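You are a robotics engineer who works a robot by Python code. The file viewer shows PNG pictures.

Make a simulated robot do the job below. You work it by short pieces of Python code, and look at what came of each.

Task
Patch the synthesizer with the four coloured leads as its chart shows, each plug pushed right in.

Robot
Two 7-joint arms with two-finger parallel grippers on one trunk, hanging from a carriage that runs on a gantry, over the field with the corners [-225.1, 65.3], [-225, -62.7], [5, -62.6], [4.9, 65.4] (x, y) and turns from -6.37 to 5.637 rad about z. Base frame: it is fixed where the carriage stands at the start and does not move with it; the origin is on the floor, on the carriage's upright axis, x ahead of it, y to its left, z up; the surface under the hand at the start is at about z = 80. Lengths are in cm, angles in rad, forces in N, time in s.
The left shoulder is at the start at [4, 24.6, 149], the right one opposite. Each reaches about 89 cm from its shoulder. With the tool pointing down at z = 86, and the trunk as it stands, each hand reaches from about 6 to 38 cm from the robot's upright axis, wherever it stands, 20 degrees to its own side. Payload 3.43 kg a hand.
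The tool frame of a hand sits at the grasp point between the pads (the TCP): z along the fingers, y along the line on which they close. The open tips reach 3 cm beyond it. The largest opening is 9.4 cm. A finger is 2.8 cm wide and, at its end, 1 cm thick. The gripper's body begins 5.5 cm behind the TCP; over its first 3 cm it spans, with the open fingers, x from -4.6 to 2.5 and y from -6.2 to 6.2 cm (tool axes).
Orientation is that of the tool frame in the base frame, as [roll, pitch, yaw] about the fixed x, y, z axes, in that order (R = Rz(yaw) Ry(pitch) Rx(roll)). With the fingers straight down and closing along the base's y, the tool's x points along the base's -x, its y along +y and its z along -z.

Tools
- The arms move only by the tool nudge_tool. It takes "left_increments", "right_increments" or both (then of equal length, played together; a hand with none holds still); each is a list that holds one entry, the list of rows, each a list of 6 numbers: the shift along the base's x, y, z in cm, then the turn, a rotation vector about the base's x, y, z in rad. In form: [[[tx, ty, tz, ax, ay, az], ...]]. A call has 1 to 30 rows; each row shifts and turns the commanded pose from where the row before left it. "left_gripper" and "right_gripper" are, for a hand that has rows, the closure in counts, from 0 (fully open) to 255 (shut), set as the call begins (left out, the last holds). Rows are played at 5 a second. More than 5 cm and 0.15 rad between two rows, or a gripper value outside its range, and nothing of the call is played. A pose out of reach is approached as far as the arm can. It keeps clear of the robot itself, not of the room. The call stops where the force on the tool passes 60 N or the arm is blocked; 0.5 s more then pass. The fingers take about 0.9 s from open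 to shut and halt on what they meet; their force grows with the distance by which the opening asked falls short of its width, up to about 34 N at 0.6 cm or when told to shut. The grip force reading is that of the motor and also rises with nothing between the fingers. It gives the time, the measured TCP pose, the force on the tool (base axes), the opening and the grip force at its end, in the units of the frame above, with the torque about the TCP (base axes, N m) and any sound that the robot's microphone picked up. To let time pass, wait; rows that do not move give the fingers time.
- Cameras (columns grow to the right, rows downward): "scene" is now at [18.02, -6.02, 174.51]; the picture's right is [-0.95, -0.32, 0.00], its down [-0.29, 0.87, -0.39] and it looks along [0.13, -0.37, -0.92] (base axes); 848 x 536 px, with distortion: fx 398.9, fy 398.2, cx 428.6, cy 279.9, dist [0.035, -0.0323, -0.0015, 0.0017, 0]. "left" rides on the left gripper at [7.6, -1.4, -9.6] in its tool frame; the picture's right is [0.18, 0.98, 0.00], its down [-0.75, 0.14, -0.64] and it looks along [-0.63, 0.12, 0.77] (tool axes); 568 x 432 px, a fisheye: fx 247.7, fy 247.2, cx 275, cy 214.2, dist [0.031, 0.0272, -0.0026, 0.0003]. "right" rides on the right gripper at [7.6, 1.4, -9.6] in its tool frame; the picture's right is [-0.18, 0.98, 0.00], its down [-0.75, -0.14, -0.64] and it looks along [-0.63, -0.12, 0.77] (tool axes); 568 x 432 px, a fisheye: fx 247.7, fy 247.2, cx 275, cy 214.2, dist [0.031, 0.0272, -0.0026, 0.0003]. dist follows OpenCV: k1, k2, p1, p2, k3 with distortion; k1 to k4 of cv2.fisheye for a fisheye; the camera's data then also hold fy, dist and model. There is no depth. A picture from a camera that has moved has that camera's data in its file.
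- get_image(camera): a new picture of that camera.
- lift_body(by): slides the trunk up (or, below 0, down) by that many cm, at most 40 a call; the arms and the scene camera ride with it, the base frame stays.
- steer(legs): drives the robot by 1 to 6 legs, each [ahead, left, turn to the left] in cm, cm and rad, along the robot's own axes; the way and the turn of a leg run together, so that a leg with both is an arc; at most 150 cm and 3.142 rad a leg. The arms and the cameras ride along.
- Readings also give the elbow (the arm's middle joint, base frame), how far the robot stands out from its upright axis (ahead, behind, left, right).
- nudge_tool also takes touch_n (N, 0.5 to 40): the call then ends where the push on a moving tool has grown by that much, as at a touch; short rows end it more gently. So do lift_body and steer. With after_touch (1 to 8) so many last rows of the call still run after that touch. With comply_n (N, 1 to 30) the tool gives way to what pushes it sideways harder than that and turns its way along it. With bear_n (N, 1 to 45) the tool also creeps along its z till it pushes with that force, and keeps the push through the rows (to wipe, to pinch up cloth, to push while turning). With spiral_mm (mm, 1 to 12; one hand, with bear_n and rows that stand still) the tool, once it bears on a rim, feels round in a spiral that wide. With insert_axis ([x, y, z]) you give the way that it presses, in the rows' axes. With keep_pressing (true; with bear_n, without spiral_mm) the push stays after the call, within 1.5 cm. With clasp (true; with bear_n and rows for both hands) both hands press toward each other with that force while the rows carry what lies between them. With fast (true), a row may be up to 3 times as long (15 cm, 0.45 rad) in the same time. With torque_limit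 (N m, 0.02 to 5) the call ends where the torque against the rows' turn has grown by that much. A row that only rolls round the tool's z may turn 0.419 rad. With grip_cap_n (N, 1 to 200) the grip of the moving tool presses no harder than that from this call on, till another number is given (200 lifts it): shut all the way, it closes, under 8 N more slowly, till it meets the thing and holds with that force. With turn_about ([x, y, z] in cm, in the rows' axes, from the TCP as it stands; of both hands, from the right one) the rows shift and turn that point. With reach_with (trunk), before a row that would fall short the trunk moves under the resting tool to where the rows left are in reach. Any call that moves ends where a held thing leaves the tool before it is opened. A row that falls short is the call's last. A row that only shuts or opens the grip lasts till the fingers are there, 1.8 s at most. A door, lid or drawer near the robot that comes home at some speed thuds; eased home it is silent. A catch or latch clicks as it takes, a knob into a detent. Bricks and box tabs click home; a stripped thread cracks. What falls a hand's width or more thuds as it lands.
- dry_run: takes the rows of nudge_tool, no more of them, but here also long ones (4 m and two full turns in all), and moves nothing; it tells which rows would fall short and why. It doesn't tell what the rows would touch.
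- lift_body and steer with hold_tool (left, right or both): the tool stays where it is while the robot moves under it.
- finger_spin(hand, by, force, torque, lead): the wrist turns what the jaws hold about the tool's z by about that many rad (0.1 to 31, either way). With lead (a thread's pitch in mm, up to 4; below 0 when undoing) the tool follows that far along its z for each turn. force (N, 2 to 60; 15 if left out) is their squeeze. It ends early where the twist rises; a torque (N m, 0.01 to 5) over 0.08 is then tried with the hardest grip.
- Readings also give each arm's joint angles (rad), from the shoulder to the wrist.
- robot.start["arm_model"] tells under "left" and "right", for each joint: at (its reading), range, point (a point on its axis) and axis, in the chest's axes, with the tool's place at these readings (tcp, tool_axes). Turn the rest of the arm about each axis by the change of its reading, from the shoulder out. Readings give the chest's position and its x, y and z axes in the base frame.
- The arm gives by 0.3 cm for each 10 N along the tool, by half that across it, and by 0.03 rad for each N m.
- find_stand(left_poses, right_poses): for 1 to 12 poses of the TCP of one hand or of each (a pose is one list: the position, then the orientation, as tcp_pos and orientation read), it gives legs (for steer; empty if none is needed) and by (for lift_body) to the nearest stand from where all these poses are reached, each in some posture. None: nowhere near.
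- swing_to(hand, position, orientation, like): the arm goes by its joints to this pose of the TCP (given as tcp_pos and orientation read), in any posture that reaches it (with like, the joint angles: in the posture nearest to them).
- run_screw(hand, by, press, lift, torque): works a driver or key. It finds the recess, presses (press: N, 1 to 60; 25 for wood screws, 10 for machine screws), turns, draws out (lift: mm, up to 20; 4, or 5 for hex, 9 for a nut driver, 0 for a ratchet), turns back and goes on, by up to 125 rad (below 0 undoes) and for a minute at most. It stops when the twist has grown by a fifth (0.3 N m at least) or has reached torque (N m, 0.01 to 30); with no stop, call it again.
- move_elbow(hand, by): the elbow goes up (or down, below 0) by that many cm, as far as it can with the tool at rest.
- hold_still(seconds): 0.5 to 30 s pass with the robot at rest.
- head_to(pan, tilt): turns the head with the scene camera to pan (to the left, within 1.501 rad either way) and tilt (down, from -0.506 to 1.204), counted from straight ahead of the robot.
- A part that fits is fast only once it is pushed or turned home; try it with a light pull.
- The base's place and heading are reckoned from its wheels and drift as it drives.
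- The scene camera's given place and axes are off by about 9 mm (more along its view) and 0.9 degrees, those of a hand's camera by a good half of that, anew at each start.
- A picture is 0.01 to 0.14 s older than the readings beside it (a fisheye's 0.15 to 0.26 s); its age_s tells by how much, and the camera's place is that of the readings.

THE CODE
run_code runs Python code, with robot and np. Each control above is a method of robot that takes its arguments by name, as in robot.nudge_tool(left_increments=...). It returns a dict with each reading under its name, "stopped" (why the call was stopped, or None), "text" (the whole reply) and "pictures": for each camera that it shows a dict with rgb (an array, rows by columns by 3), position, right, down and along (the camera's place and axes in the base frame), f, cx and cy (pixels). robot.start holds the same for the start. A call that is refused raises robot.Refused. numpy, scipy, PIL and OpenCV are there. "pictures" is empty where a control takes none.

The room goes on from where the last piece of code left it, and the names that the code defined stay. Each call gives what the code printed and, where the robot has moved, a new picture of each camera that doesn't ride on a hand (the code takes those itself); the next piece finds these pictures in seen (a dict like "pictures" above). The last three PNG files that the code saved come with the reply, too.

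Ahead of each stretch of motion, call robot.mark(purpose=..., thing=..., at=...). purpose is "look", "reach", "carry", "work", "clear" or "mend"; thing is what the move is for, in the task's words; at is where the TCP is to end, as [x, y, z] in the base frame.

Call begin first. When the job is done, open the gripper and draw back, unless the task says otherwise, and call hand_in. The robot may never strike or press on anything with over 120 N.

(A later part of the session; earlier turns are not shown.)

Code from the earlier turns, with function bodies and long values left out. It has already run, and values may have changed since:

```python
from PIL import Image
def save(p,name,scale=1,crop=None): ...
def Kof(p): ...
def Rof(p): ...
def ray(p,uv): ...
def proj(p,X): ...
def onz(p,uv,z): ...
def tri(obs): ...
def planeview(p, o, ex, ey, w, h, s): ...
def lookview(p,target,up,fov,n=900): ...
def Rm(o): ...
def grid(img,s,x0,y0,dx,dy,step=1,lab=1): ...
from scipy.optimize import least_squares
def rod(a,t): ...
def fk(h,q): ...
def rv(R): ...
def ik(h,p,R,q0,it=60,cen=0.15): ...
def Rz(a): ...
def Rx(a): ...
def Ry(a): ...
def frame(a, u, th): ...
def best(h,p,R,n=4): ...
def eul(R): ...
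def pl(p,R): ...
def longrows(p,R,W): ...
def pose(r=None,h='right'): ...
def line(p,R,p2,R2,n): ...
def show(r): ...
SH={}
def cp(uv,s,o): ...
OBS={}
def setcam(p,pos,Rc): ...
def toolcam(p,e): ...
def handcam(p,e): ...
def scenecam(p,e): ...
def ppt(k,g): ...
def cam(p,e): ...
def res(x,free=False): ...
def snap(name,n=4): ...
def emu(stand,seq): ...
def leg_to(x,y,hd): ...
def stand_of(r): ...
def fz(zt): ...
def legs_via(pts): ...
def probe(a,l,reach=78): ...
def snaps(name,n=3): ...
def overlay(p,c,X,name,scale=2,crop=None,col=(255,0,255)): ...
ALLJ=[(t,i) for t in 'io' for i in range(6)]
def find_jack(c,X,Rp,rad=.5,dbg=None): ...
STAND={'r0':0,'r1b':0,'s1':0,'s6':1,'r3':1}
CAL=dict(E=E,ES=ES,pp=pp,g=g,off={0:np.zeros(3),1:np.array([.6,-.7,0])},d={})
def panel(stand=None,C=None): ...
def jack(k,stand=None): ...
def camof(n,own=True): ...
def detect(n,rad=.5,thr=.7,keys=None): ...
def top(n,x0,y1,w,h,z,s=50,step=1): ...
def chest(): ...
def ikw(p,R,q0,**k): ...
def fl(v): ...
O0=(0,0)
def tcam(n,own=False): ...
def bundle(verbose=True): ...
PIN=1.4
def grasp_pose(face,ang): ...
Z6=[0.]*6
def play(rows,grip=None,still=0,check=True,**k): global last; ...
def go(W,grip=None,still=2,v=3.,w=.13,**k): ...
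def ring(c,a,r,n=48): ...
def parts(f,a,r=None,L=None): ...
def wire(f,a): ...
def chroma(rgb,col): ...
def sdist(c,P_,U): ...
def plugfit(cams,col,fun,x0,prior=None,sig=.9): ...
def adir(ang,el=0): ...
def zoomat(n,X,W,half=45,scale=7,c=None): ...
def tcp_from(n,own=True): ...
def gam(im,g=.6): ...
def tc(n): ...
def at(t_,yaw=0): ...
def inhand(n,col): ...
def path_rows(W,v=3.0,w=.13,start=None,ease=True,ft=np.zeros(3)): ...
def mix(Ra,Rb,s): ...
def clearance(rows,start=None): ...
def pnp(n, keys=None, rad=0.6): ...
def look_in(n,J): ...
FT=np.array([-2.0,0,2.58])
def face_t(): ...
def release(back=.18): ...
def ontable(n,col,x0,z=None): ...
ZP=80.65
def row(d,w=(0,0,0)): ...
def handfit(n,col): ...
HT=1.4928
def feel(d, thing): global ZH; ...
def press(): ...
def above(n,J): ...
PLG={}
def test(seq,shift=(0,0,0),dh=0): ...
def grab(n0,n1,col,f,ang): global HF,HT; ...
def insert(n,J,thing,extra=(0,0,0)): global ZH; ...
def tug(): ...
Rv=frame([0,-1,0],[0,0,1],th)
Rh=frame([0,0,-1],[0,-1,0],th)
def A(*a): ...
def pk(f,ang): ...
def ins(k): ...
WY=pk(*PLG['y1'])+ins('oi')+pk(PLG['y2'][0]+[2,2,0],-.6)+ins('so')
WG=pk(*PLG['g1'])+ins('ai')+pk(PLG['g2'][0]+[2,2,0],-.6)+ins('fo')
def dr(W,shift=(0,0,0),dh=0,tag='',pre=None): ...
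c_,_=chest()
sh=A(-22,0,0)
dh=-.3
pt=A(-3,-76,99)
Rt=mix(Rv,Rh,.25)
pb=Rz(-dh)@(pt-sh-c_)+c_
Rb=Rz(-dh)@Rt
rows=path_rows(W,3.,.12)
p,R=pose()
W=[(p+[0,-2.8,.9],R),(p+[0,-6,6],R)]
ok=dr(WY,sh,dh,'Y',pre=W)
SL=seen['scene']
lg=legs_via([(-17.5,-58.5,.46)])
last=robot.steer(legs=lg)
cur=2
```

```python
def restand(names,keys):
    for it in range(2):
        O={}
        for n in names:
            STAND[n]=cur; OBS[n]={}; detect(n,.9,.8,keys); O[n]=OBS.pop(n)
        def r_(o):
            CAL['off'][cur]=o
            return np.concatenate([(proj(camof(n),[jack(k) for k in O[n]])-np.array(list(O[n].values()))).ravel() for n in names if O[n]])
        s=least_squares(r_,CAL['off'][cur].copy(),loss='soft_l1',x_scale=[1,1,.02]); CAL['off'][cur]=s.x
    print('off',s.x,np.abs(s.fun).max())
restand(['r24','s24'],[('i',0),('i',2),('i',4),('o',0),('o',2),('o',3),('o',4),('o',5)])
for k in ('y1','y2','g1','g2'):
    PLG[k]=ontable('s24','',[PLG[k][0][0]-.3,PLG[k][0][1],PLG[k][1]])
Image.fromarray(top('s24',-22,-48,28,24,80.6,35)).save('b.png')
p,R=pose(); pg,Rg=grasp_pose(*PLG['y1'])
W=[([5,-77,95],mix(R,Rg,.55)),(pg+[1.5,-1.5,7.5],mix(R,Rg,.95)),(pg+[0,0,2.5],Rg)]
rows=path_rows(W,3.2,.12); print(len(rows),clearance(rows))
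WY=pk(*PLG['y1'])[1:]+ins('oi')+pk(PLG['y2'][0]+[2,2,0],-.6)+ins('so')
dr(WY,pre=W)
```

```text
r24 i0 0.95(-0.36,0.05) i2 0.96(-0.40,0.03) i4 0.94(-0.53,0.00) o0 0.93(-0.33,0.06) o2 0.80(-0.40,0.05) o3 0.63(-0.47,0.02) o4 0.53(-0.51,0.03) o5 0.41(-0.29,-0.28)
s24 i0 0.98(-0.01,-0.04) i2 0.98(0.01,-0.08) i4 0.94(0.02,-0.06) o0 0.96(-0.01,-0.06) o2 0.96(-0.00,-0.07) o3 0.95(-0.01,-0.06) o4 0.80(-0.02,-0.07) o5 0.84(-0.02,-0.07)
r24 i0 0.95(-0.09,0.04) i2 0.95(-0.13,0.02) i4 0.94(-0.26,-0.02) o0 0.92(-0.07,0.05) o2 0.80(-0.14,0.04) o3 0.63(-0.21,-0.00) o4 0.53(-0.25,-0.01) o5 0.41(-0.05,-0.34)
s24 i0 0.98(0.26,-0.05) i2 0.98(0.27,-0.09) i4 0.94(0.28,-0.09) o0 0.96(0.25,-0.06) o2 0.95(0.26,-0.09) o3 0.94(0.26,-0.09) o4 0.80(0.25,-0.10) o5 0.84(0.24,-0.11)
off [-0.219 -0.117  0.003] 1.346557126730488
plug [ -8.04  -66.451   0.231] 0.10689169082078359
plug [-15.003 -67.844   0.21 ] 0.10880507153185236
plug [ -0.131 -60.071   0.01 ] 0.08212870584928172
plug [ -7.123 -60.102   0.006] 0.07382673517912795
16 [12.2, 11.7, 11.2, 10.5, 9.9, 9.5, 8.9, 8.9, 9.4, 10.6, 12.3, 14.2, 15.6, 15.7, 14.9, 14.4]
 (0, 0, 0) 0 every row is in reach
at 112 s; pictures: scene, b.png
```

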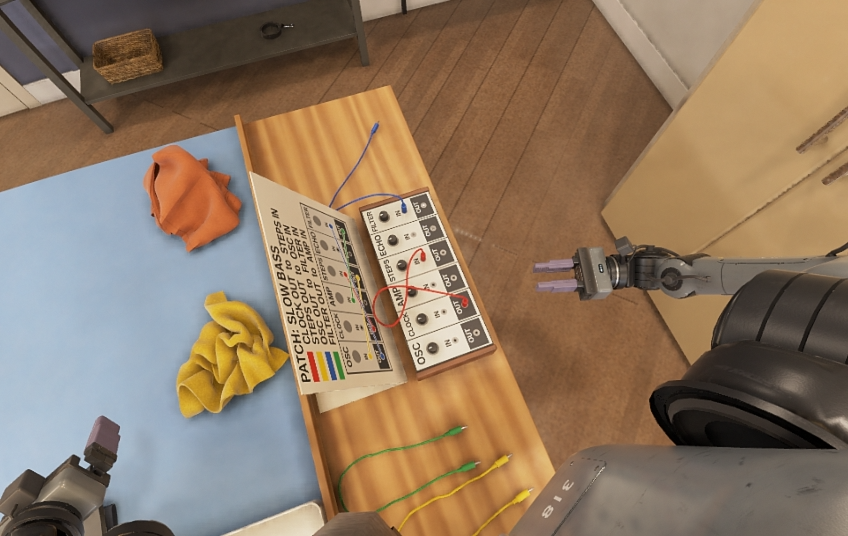

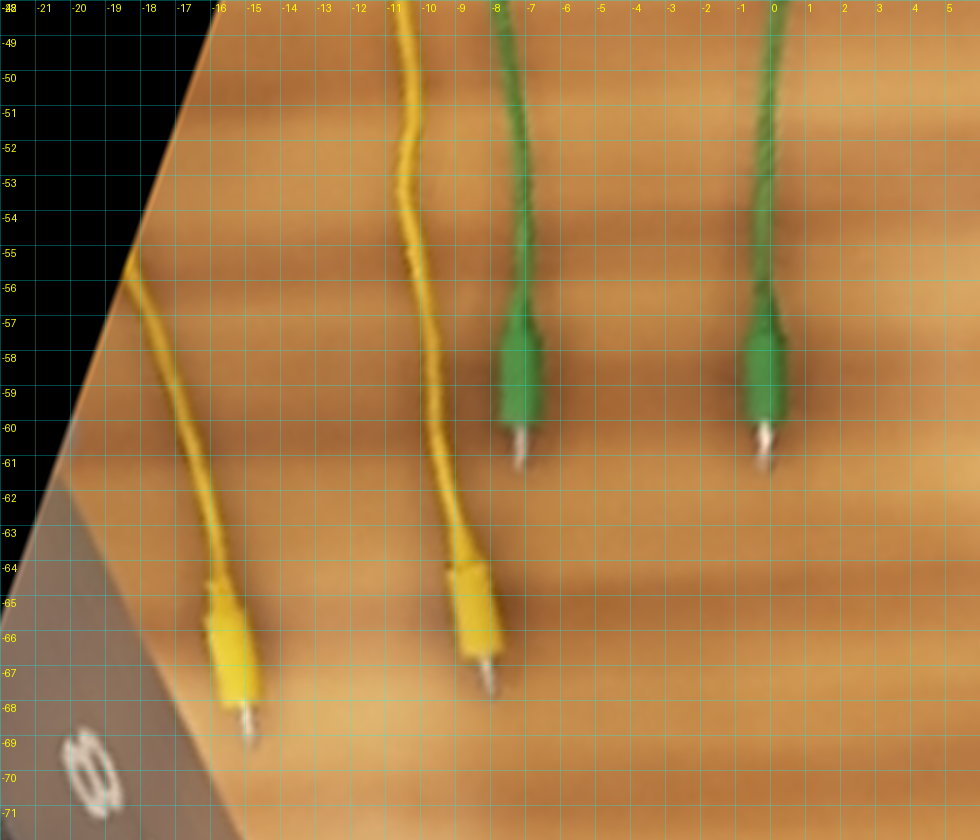

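```python
restand(['s24'],[('i',0),('i',2),('i',4),('o',0),('o',2),('o',3),('o',4),('o',5)])
play(rows,still=2)
snap('r25'); f,ang=ontable('r25','yellow',[-8.2,-66.6,.17])
overlay(SH['r25'],camof('r25'),wire(f,adir(ang))[::2],'a.png',2.5); Image.fromarray(zoomat('r25',f,wire(f,adir(ang)))).save('b.png')
```

```text
s24 i0 0.98(0.24,-0.04) i2 0.97(0.26,-0.08) i4 0.95(0.27,-0.07) o0 0.97(0.24,-0.06) o2 0.95(0.24,-0.08) o3 0.95(0.24,-0.08) o4 0.81(0.23,-0.09) o5 0.84(0.23,-0.10)
s24 i0 0.98(-0.01,0.01) i2 0.97(0.01,-0.01) i4 0.94(0.02,0.02) o0 0.97(-0.00,-0.00) o2 0.95(0.00,-0.01) o3 0.95(-0.00,0.00) o4 0.81(-0.01,-0.00) o5 0.83(-0.02,-0.00)
off [ 0.027 -0.192  0.002] 0.09410674273976838
{'stopped': None, 'time_s': 118.2, 'right_tcp_pos': [-8.65, -64.22, 85.54], 'right_orientation': [3.14, 0.091, 1.801], 'right_wrist_force': [-0.1, 0.3, 0.6], 'right_wrist_torque': [-0.02, 0.01, 0.02], 'right_opening': 2.94, 'right_grasp_force': 0.0, 'right_joint angles': [-0.159, 0.618, -1.258, 2.058, -0.407, -1.51, -2.761], 'right_elbow': [0.98, -96.03, 113.04]}
  > right joints allow a turn about the tool's z of: [6.283, -1.047]
  > stops so far: 3
plug [ -8.102 -66.629   0.215] 0.10295670426037097
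at 118 s; pictures: scene, a.png, b.png
```

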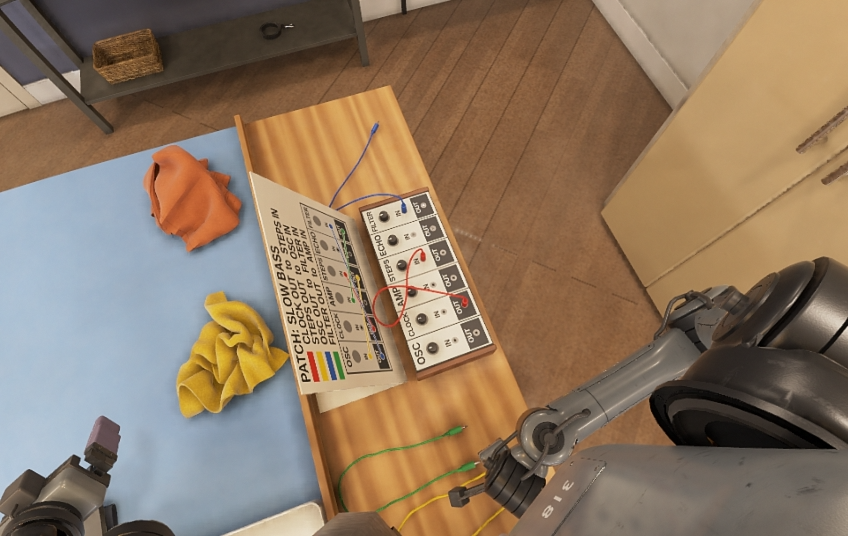

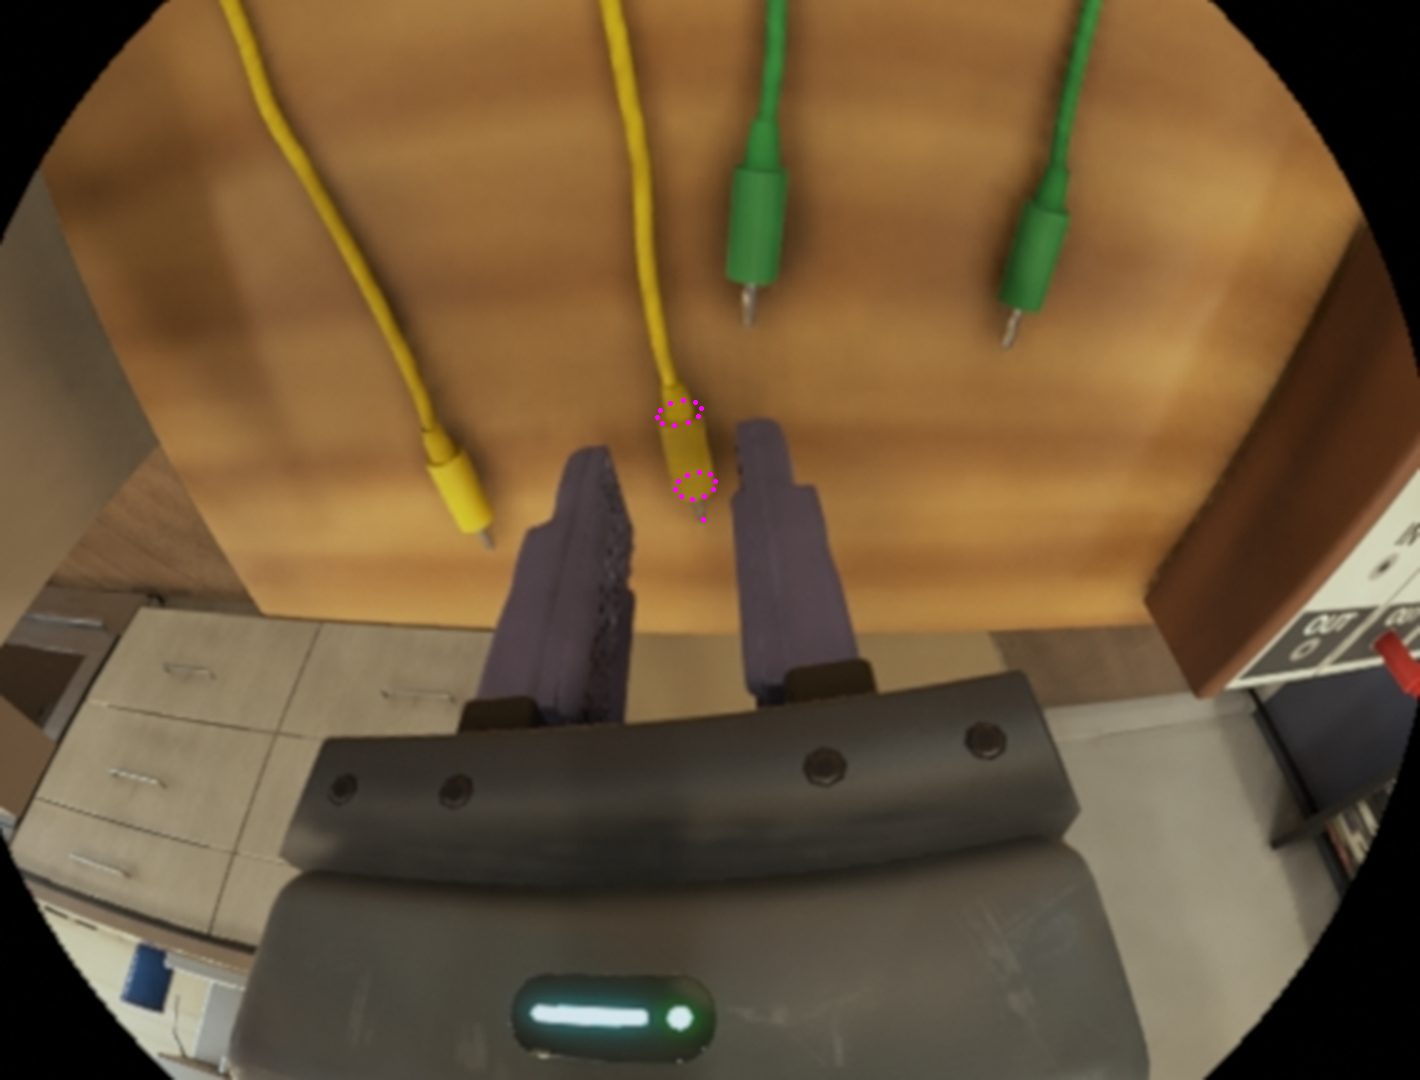

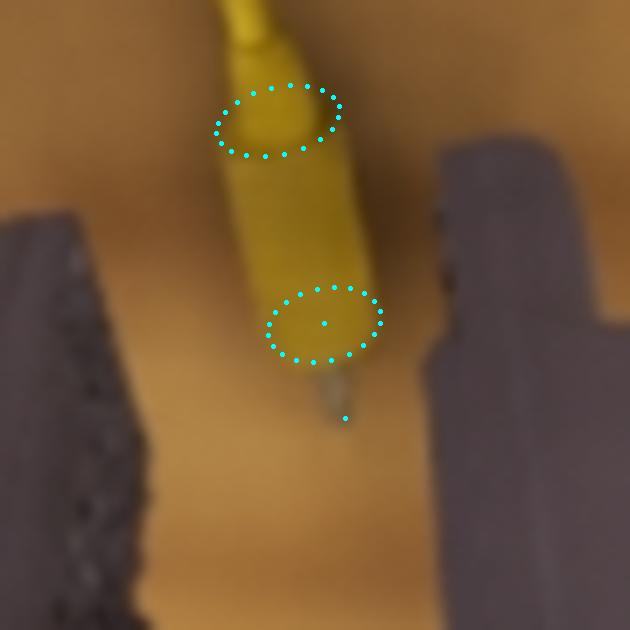

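```python
ok=grab('r25','r26','yellow',f+[-.05,-.07,0],.18)
```

```text
{'stopped': "stopped in row 10 (right hand): the force on the tool changed by as much as was asked; the commanded pose now lies on the row's line, as far along as the tool got", 'time_s': 120.7, 'right_tcp_pos': [-8.45, -64.48, 83.18], 'right_orientation': [-3.137, 0.082, 1.748], 'right_wrist_force': [-0.2, -0.3, 0.4], 'right_wrist_torque': [-0.01, 0.0, -0.02], 'right_opening': 2.94, 'right_grasp_force': 0.1, 'right_joint angles': [-0.099, 0.611, -1.293, 1.977, -0.506, -1.426, -2.592], 'right_elbow': [1.93, -94.95, 112.61]}
  > right joints allow a turn about the tool's z of: [6.283, -2.094]
  > stops so far: 3
  > stopped in row 10 (right hand): the force on the tool changed by as much as was asked; the commanded pose now lies on the row's line, as far along as the tool got
in hand [-1.607  0.019  2.531] 1.4886681028370234 0.047156768954529416 0.18918867481046922
at 121 s; pictures: scene, a.png
```

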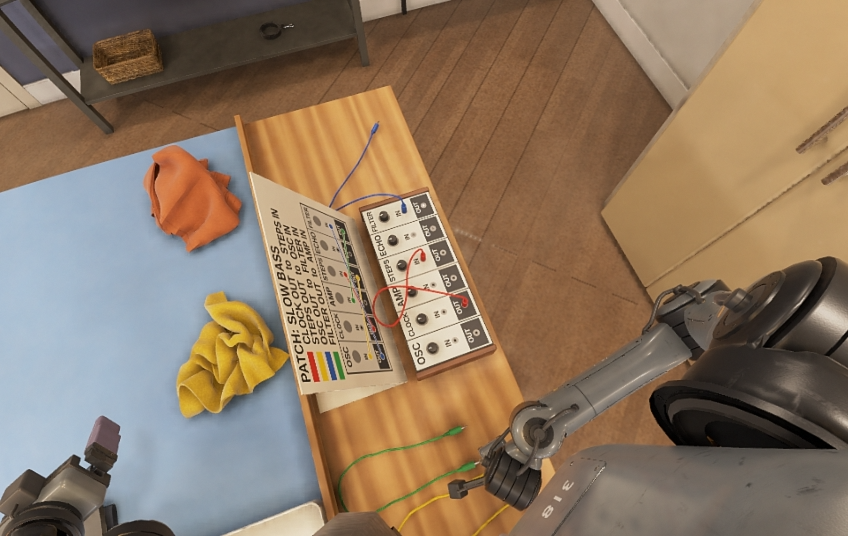

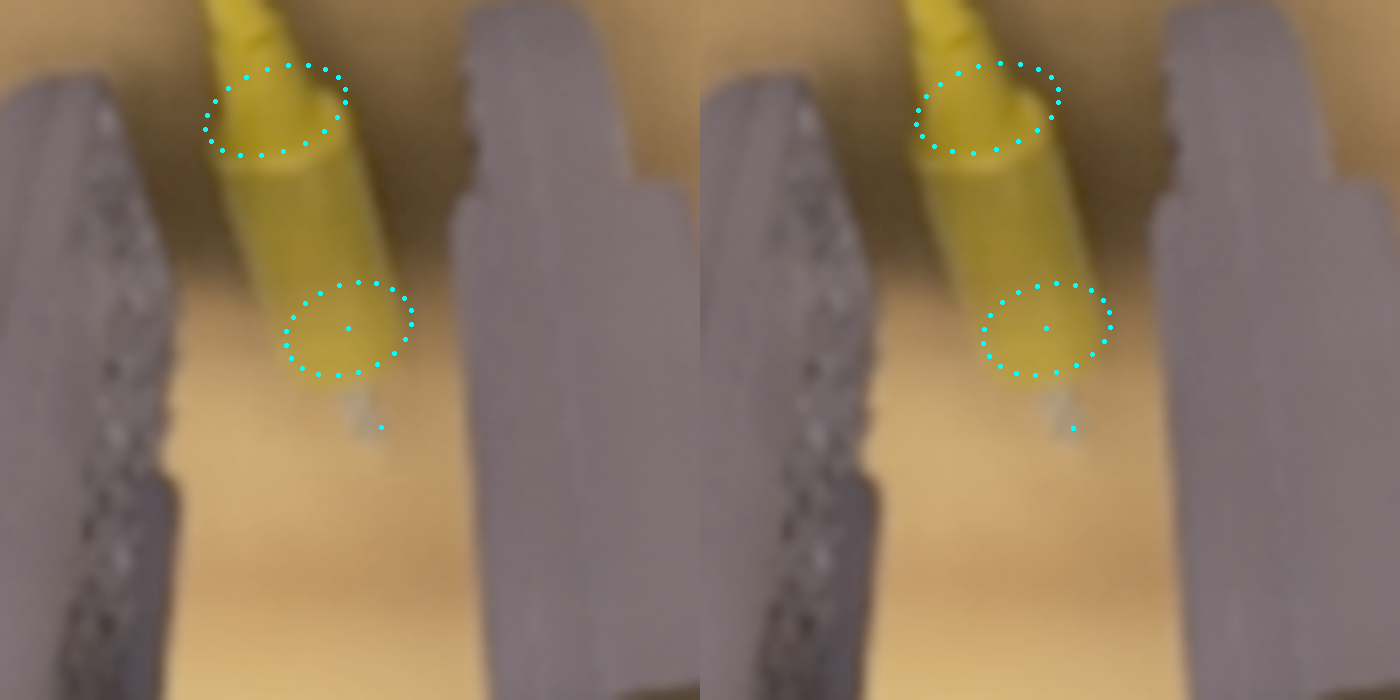

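```python
HF=A(-1.78,0,2.545)
play([Z6],grip=255,still=1)
Ri=frame([0,0,-1],[0,-1,0],HT); J=jack('oi'); Rg=pose()[1]; print(J)
W=[([-6.5,-66,87],mix(Rg,Ri,.15)),([3.5,-65.5,91],mix(Rg,Ri,.6)),(J+[-2.5,-.5,5.3],mix(Rg,Ri,.97)),(J+[0,0,PIN+.9],Ri)]
rows=path_rows(W,2.5,.11,ft=HF); print(len(rows),clearance(rows))
robot.mark(purpose='carry',thing='yellow plug to OSC IN',at=fl(J-Ri@HF))
play(rows,still=2)
NB=[('i',1),('i',2),('i',4),('o',2),('o',3),('o',4),('o',5)]; SK=NB
look_in('27',J); overlay(SH['r27'],camof('r27'),[jack(k) for k in ALLJ]+[jack(('b',0)),jack(('b',1)),jack(('b',2))],'b.png',2.5); Image.fromarray(above('27',J)).save('c.png')
```

```text
{'stopped': None, 'time_s': 121.9, 'right_tcp_pos': [-8.46, -64.48, 83.17], 'right_orientation': [-3.137, 0.082, 1.75], 'right_wrist_force': [-0.4, 0.4, -0.1], 'right_wrist_torque': [0.02, 0.0, 0.0], 'right_opening': 1.02, 'right_grasp_force': 34.1, 'right_joint angles': [-0.099, 0.611, -1.293, 1.977, -0.506, -1.426, -2.592], 'right_elbow': [1.93, -94.95, 112.61]}
  > right joints allow a turn about the tool's z of: [6.283, -2.094]
  > stops so far: 3
[ 16.401 -64.757  85.544]
17 [14.0, 14.5, 14.7, 14.3, 13.7, 12.8, 11.7, 10.6, 9.3, 7.9, 6.6, 5.6, 5.3, 4.6, 3.7, 1.8, 1.0]
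{'stopped': None, 'time_s': 125.9, 'right_tcp_pos': [16.45, -67.22, 89.61], 'right_orientation': [3.119, -1.489, 1.587], 'right_wrist_force': [0.3, -0.3, -0.7], 'right_wrist_torque': [-0.01, 0.02, 0.0], 'right_opening': 1.08, 'right_grasp_force': 34.0, 'right_joint angles': [0.351, 0.993, -1.848, 1.431, 0.892, 0.763, -2.239], 'right_elbow': [14.25, -99.89, 121.9]}
  > right joints allow a turn about the tool's z of: [6.283, -0.873]
  > stops so far: 3
r27 i1 0.97(0.07,0.03) i2 0.72(0.12,0.08) i4 0.97(0.21,-0.03) o2 0.96(0.12,-0.02) o3 0.97(0.16,-0.04)
(array([ 0.005,  0.039,  0.125, -0.   , -0.001, -0.002]), np.float64(0.08730751973769202))
face - jack [-0.05  -0.049  2.171] jack in tool [-3.94   0.046  2.774] axis [ 0.002 -0.001 -1.   ]
s27 i1 0.98(-0.01,-0.03) i2 0.99(-0.00,0.00) i4 0.90(-0.04,-0.01) o2 0.95(-0.02,-0.01) o3 0.92(-0.02,-0.00) o4 0.84(-0.03,-0.01) o5 0.94(-0.03,-0.00)
(array([-0.004,  0.002, -0.015,  0.   , -0.   ,  0.   ]), np.float64(0.0745941132046255))
at 126 s; pictures: scene, a.png, b.png, c.png
```

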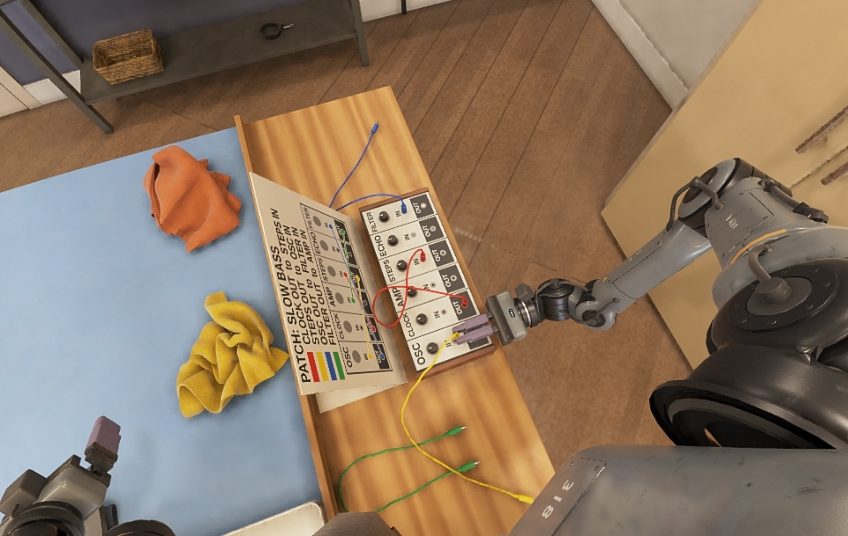

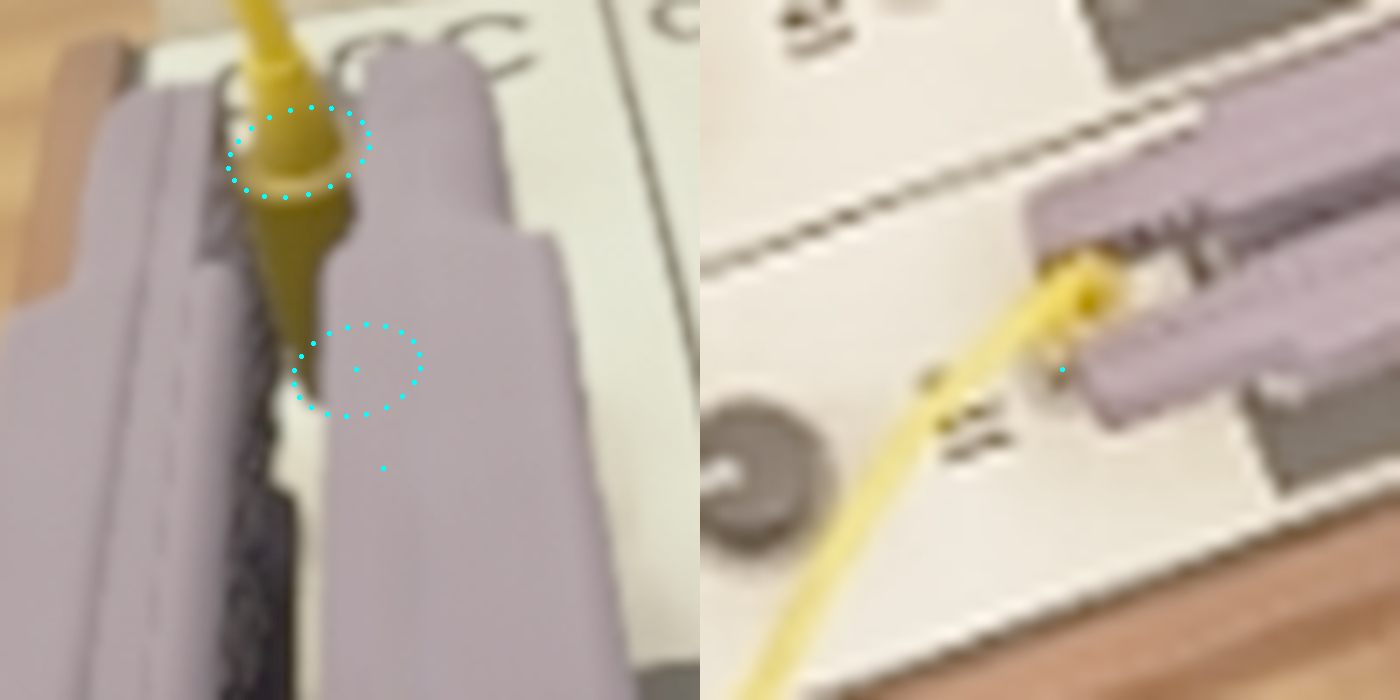

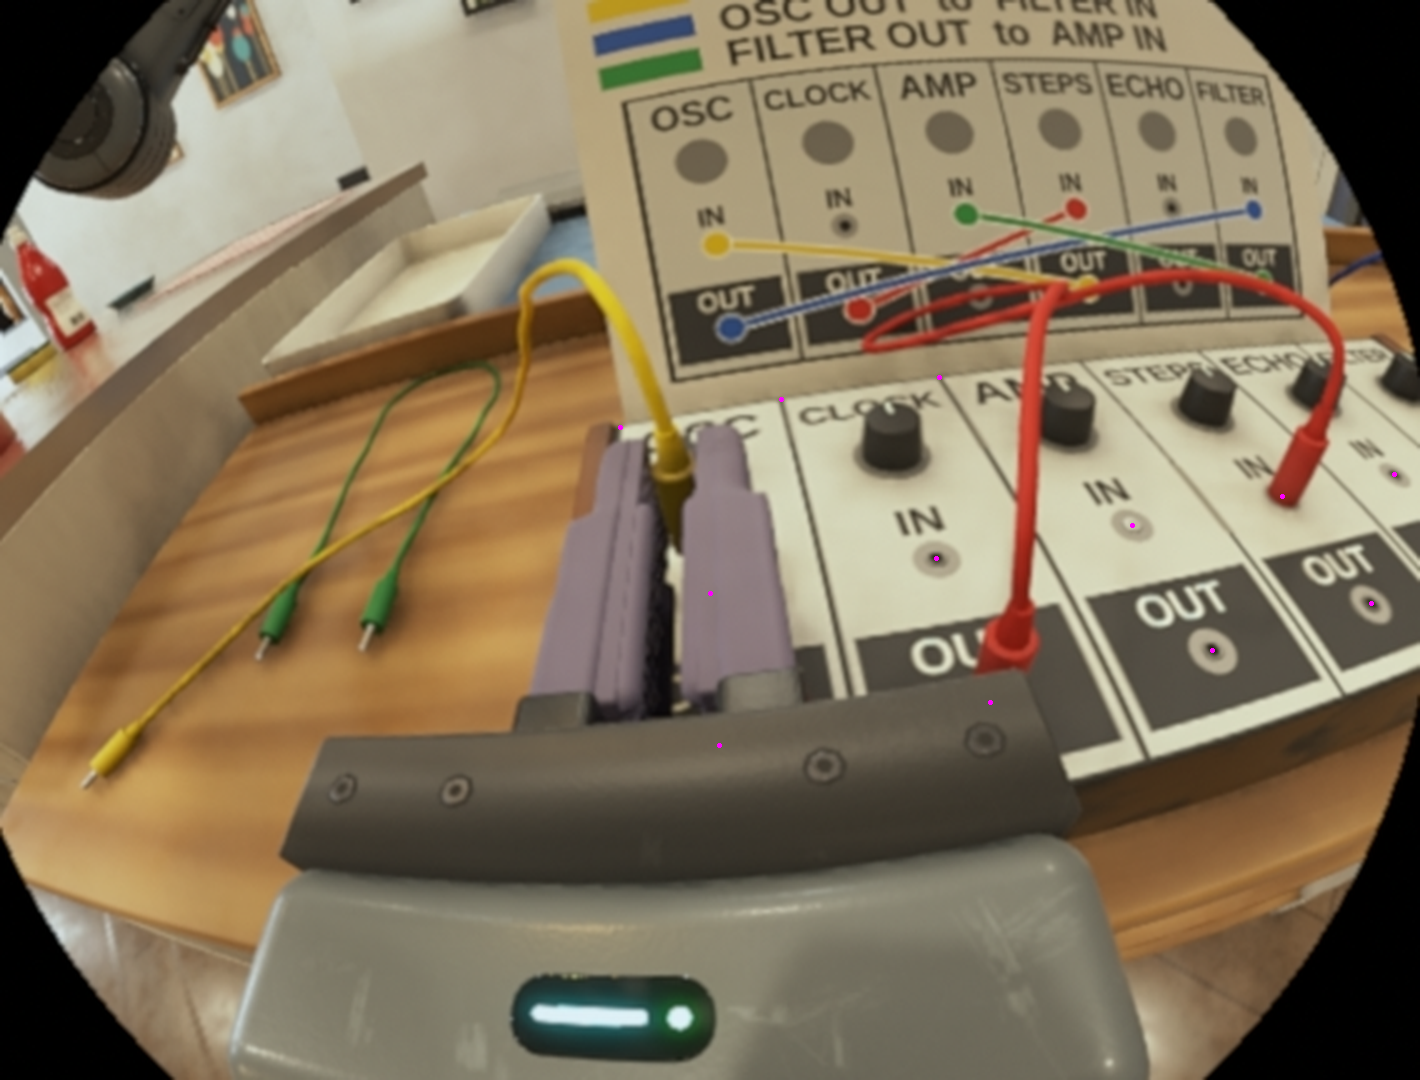

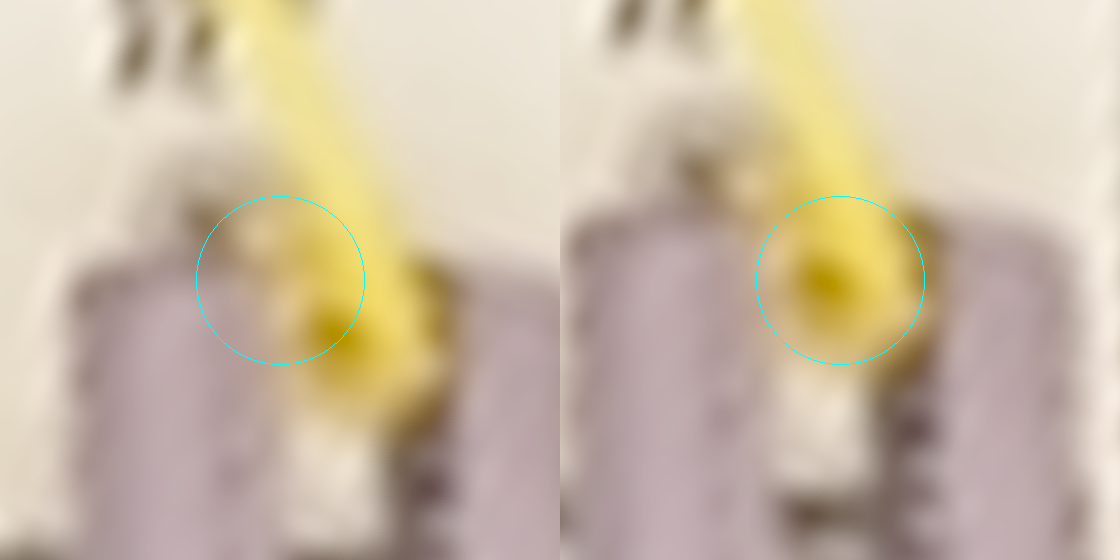

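```python
fz_=insert('27',J,'yellow plug into OSC IN',extra=A(.03,.03,0))
look_in('28',J)
Image.fromarray(np.hstack([top('s28',-22,-46,28,28,80.6,25),top('r28',-22,-46,28,28,80.6,25)])).save('b.png')
```

```text
home z 87.43873916112793
{'stopped': None, 'time_s': 128.0, 'right_tcp_pos': [16.4, -67.1, 88.15], 'right_orientation': [-3.137, -1.493, 1.562], 'right_wrist_force': [-2.7, -0.4, 4.0], 'right_wrist_torque': [0.06, 0.08, 0.1], 'right_opening': 1.08, 'right_grasp_force': 33.8, 'right_joint angles': [0.316, 0.946, -1.817, 1.351, 0.911, 0.791, -2.21], 'right_elbow': [13.47, -98.93, 120.85]}
  > right joints allow a turn about the tool's z of: [6.283, -1.047]
  > stops so far: 3
left to go 0.7112608388720787
{'stopped': "stopped in row 10 (right hand): the force on the tool changed by as much as was asked; the commanded pose now lies on the row's line, as far along as the tool got", 'time_s': 130.6, 'right_tcp_pos': [16.41, -67.16, 87.53], 'right_orientation': [3.126, -1.511, 1.589], 'right_wrist_force': [-0.4, -0.5, 0.1], 'right_wrist_torque': [0.01, 0.01, 0.02], 'right_opening': 1.08, 'right_grasp_force': 34.0, 'right_joint angles': [0.286, 0.913, -1.785, 1.292, 0.934, 0.827, -2.182], 'right_elbow': [12.89, -98.78, 119.58]}
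  > right joints allow a turn about the tool's z of: [6.283, -1.047]
  > heard: snap
  > stops so far: 3
  > stopped in row 10 (right hand): the force on the tool changed by as much as was asked; the commanded pose now lies on the row's line, as far along as the tool got
left to go 0.09126083887207415
{'stopped': None, 'time_s': 131.4, 'right_tcp_pos': [16.4, -67.15, 87.54], 'right_orientation': [3.123, -1.506, 1.59], 'right_wrist_force': [1.4, 0.3, -5.7], 'right_wrist_torque': [-0.1, 0.01, -0.04], 'right_opening': 1.08, 'right_grasp_force': 34.1, 'right_joint angles': [0.288, 0.916, -1.789, 1.297, 0.93, 0.822, -2.187], 'right_elbow': [12.9, -98.56, 119.54]}
  > right joints allow a turn about the tool's z of: [6.283, -1.047]
  > stops so far: 3
pull -5.7 z-home 0.10126083887207926
r28 i1 0.97(-0.03,0.16) i2 0.86(-0.07,0.13) o2 0.94(-0.05,0.18)
(array([ 0.002,  0.105, -0.165,  0.   ,  0.001,  0.   ]), np.float64(0.179054293852289))
face - jack [-0.014 -0.008 -0.005] jack in tool [-1.774  0.014  2.552] axis [ 0.003  0.018 -1.   ]
at 131 s; pictures: scene, a.png, b.png
```

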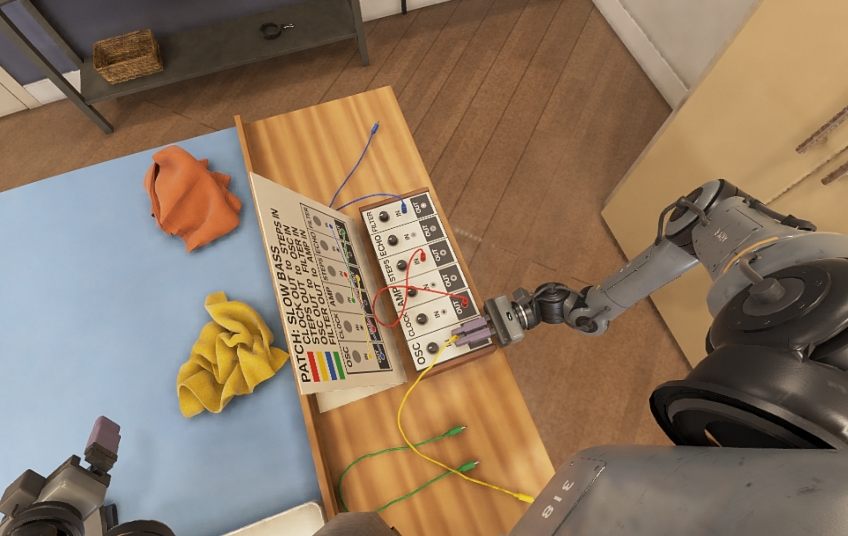

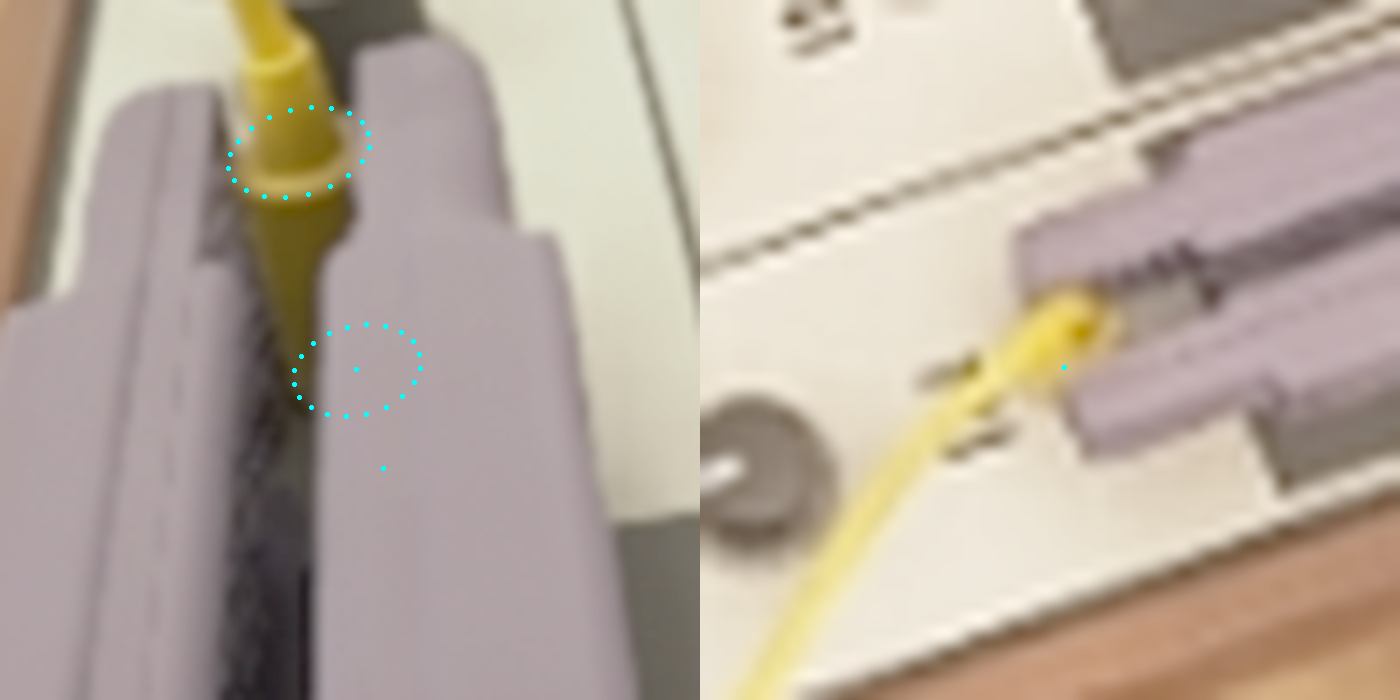

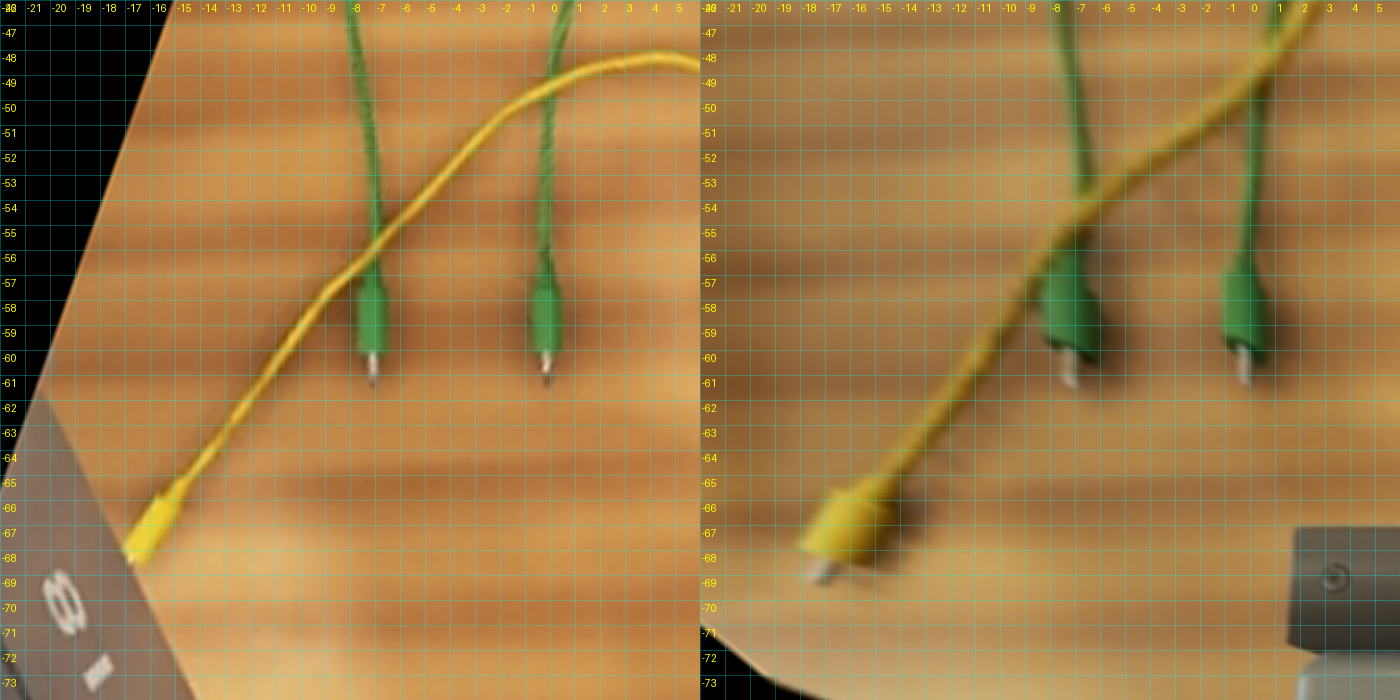

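```python
X,e=tri([(camof('r27'),cp((424,165),2.5,O0)),(camof('r24'),cp((275,256),2.5,O0)),(camof('r17'),cp((410,173),2.5,O0))]); print('counter corner',X,e)
for z in (92,93): print(onz(camof('r1b'),[(10,190),(60,235),(115,280)],z),onz(camof('r27'),[cp((10,478),2.5,O0),cp((200,315),2.5,O0)],z))
PLG['y2']=(A(-16.8,-68.3,ZP),-.62)
p,R=pose(); pg,Rg=grasp_pose(*PLG['y2'])
W=[(p+[0,-2.8,.9],R),(p+[-4,-6,5.5],mix(R,Rg,.08)),([-3,-71,94],mix(R,Rg,.6)),(pg+[1.5,-.5,7.5],mix(R,Rg,.96)),(pg+[0,0,2.5],Rg)]
rows=path_rows(W,3.2,.12); print(len(rows),clearance(rows))
J=jack('so')
def carryW(Rg,Ri,J): return [([-13,-67,88],mix(Rg,Ri,.12)),([0,-63.5,94.5],mix(Rg,Ri,.55)),([15,-62,97],mix(Rg,Ri,.85)),([30,-63,97],mix(Rg,Ri,.97)),([36.5,-69,94.5],Ri),(J+[0,0,PIN+.9],Ri)]
dr([(pg,Rg)]+[(A(*a)-b@FT,b) for a,b in carryW(Rg,Rh,J)]+ins('so')[1:],pre=W)
```

```text
counter corner [-34.562  47.938  90.516] [0.18148765864693006, 0.08415484072359351, 0.10302394961360548]
[[-22.151 -22.524  92.   ]
 [-21.942 -39.057  92.   ]
 [-23.01  -58.06   92.   ]] [[-27.974 -54.075  92.   ]
 [-24.83  -33.111  92.   ]]
[[-20.223 -22.995  93.   ]
 [-20.02  -39.025  93.   ]
 [-21.056 -57.449  93.   ]] [[-21.249 -57.312  93.   ]
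 [-18.562 -39.402  93.   ]]
19 [0.4, 1.8, 4.2, 5.1, 5.0, 5.4, 6.4, 7.9, 9.6, 11.5, 13.2, 14.9, 16.9, 19.0, 20.4, 21.3, 21.8, 21.4, 21.2]
 (0, 0, 0) 0 every row is in reach
at 131 s; pictures: scene
```

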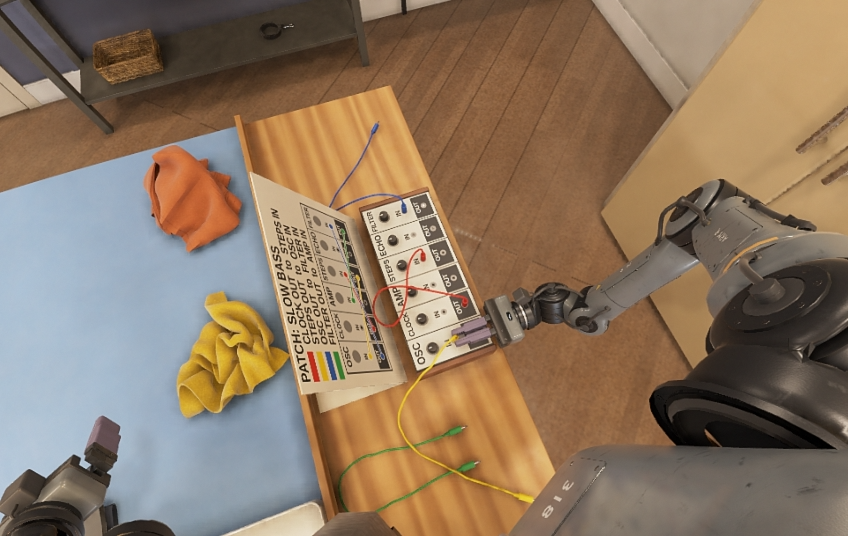

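```python
ims=[]
for n in ('r1b','r27','r24','r25'):
    ims.append(grid(planeview(camof(n),[-45,-30,90.5],[1,0,0],[0,-1,0],30,50,14),14,-45,-30,1,-1,5))
Image.fromarray(np.hstack(ims)).save('a.png')
```

```text
at 131 s; pictures: a.png
```

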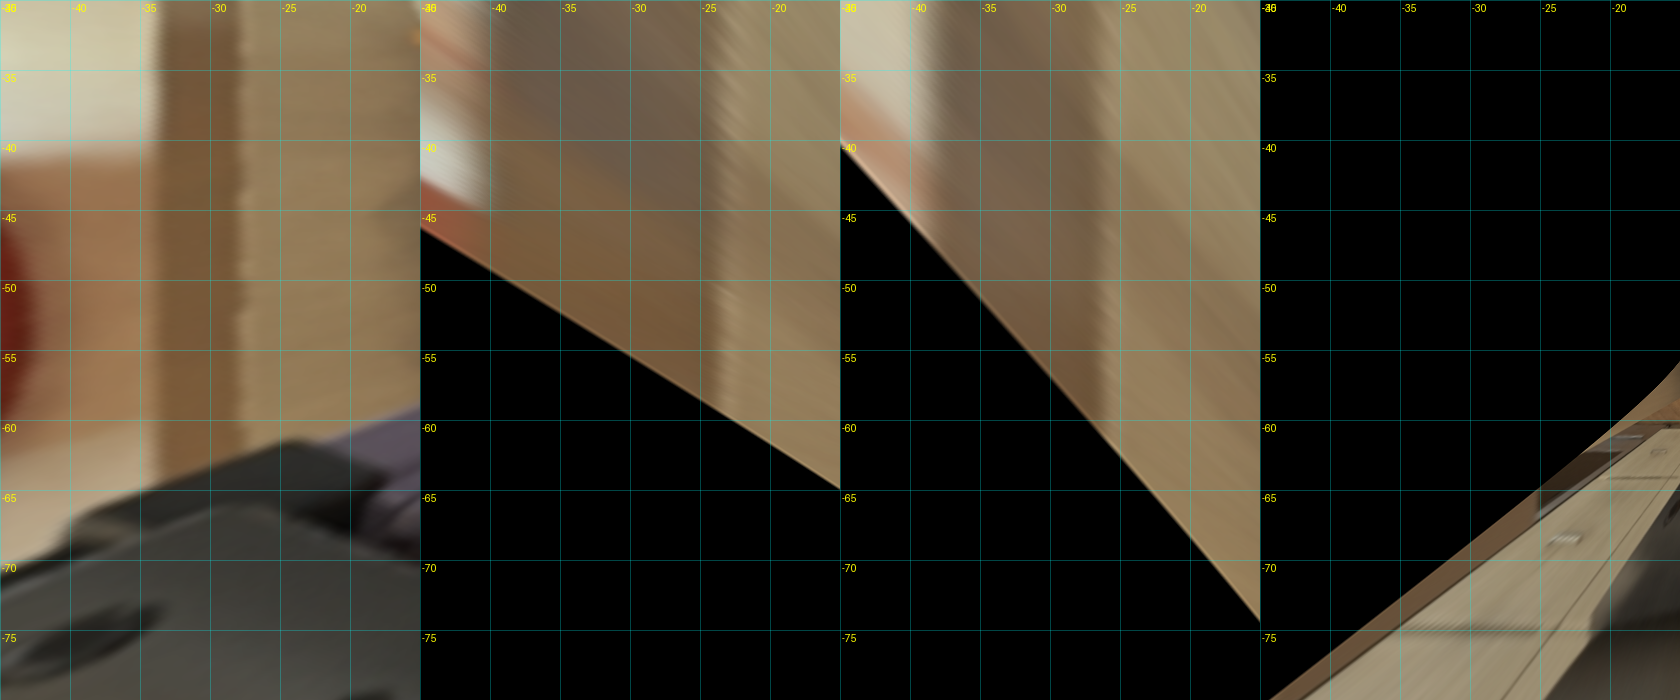

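```python
release(.1)
robot.mark(purpose='reach',thing='yellow lead, second plug',at=fl(pg))
play(path_rows(W,3.2,.12),still=2)
snap('r29'); f,ang=ontable('r29','yellow',[-16.8,-68.3,-.62])
Image.fromarray(gam(zoomat('r29',f,wire(f,adir(ang)),half=60))).save('b.png')
```

```text
{'stopped': None, 'time_s': 132.1, 'right_tcp_pos': [16.43, -67.14, 87.58], 'right_orientation': [3.112, -1.506, 1.602], 'right_wrist_force': [-0.7, 0.3, 0.6], 'right_wrist_torque': [0.0, -0.01, -0.02], 'right_opening': 2.97, 'right_grasp_force': 0.1, 'right_joint angles': [0.29, 0.916, -1.789, 1.297, 0.93, 0.82, -2.187], 'right_elbow': [12.9, -98.56, 119.54]}
  > right joints allow a turn about the tool's z of: [6.283, -1.047]
  > stops so far: 3
Traceback (most recent call last):
  File "code77", line 4, in <module>
    play(path_rows(W,3.2,.12),still=2)
    ~~~~^^^^^^^^^^^^^^^^^^^^^^^^^^^^^^
  File "code37", line 23, in play
    if 'every row' not in d: raise RuntimeError(d)
                             ^^^^^^^^^^^^^^^^^^^^^
RuntimeError: right hand would fall short: row 16 (row 16: joint 5, 7 at its end (1 is at the shoulder); short by 2.2 cm and 0.122 rad; another posture of the arm reaches the last pose; with reach_with the robot looks for a place from which the rows are in reach)
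at 132 s; pictures: scene
```

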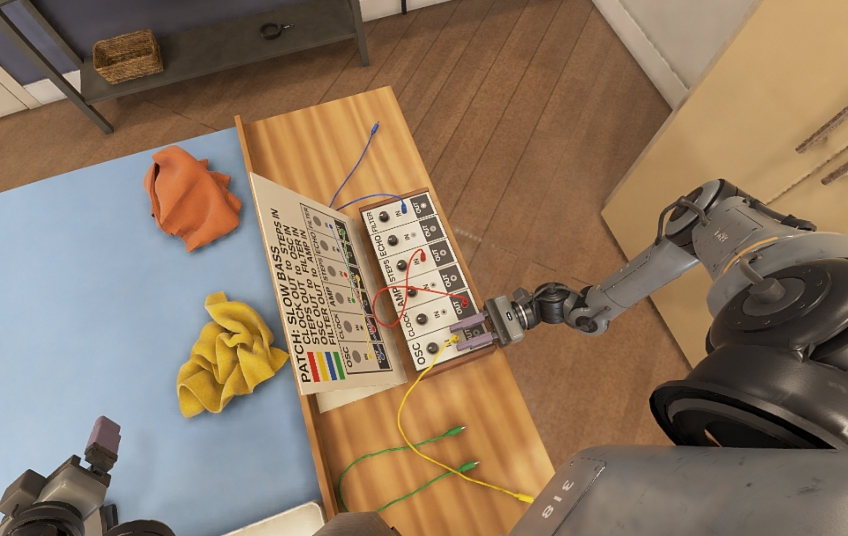

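```python
def okrows(rows): return 'every row' in robot.dry_run(right_increments=[rows[:30]])['text']
p,R=pose(); good=[]
for zm,sm,zl,sl in [(90,.8,4.5,1),(92,.8,5,1),(90,.6,4.5,.96),(92,.9,6,1),(91,.45,5,.85),(94,.8,7.5,1)]:
    W=[(p+[0,-2.8,.9],R),(p+[-4,-6,4.5],mix(R,Rg,.08)),([-3,-71,zm],mix(R,Rg,sm)),(pg+[2.5,-.5,zl],mix(R,Rg,sl)),(pg+[0,0,2.2],Rg)]
    rows=path_rows(W,3.2,.12); o=okrows(rows+[row([0,0,-1.1])]*2); print(zm,sm,zl,sl,o,min(clearance(rows)[3:]))
    if o: good.append(rows)
if good:
    play(good[0],still=2)
    snap('r29'); f,ang=ontable('r29','yellow',[-16.8,-68.3,-.62])
    Image.fromarray(gam(zoomat('r29',f,wire(f,adir(ang)),half=60))).save('b.png')
```

```text
90 0.8 4.5 1 True 3.6
92 0.8 5 1 True 3.7
90 0.6 4.5 0.96 True 3.7
92 0.9 6 1 True 3.7
91 0.45 5 0.85 True 3.9
94 0.8 7.5 1 True 4.2
{'stopped': None, 'time_s': 136.5, 'right_tcp_pos': [-15.45, -66.55, 85.04], 'right_orientation': [3.14, 0.081, 0.948], 'right_wrist_force': [-0.5, -0.3, 0.0], 'right_wrist_torque': [-0.02, 0.0, 0.01], 'right_opening': 2.97, 'right_grasp_force': 0.1, 'right_joint angles': [-0.026, 0.641, -1.676, 2.042, 0.099, -1.438, -2.073], 'right_elbow': [3.38, -95.71, 112.94]}
  > right joints allow a turn about the tool's z of: [6.283, -3.142]
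  > stops so far: 3
plug [-16.46  -68.156  -0.596] 0.17265216621355917
at 137 s; pictures: scene, b.png
```

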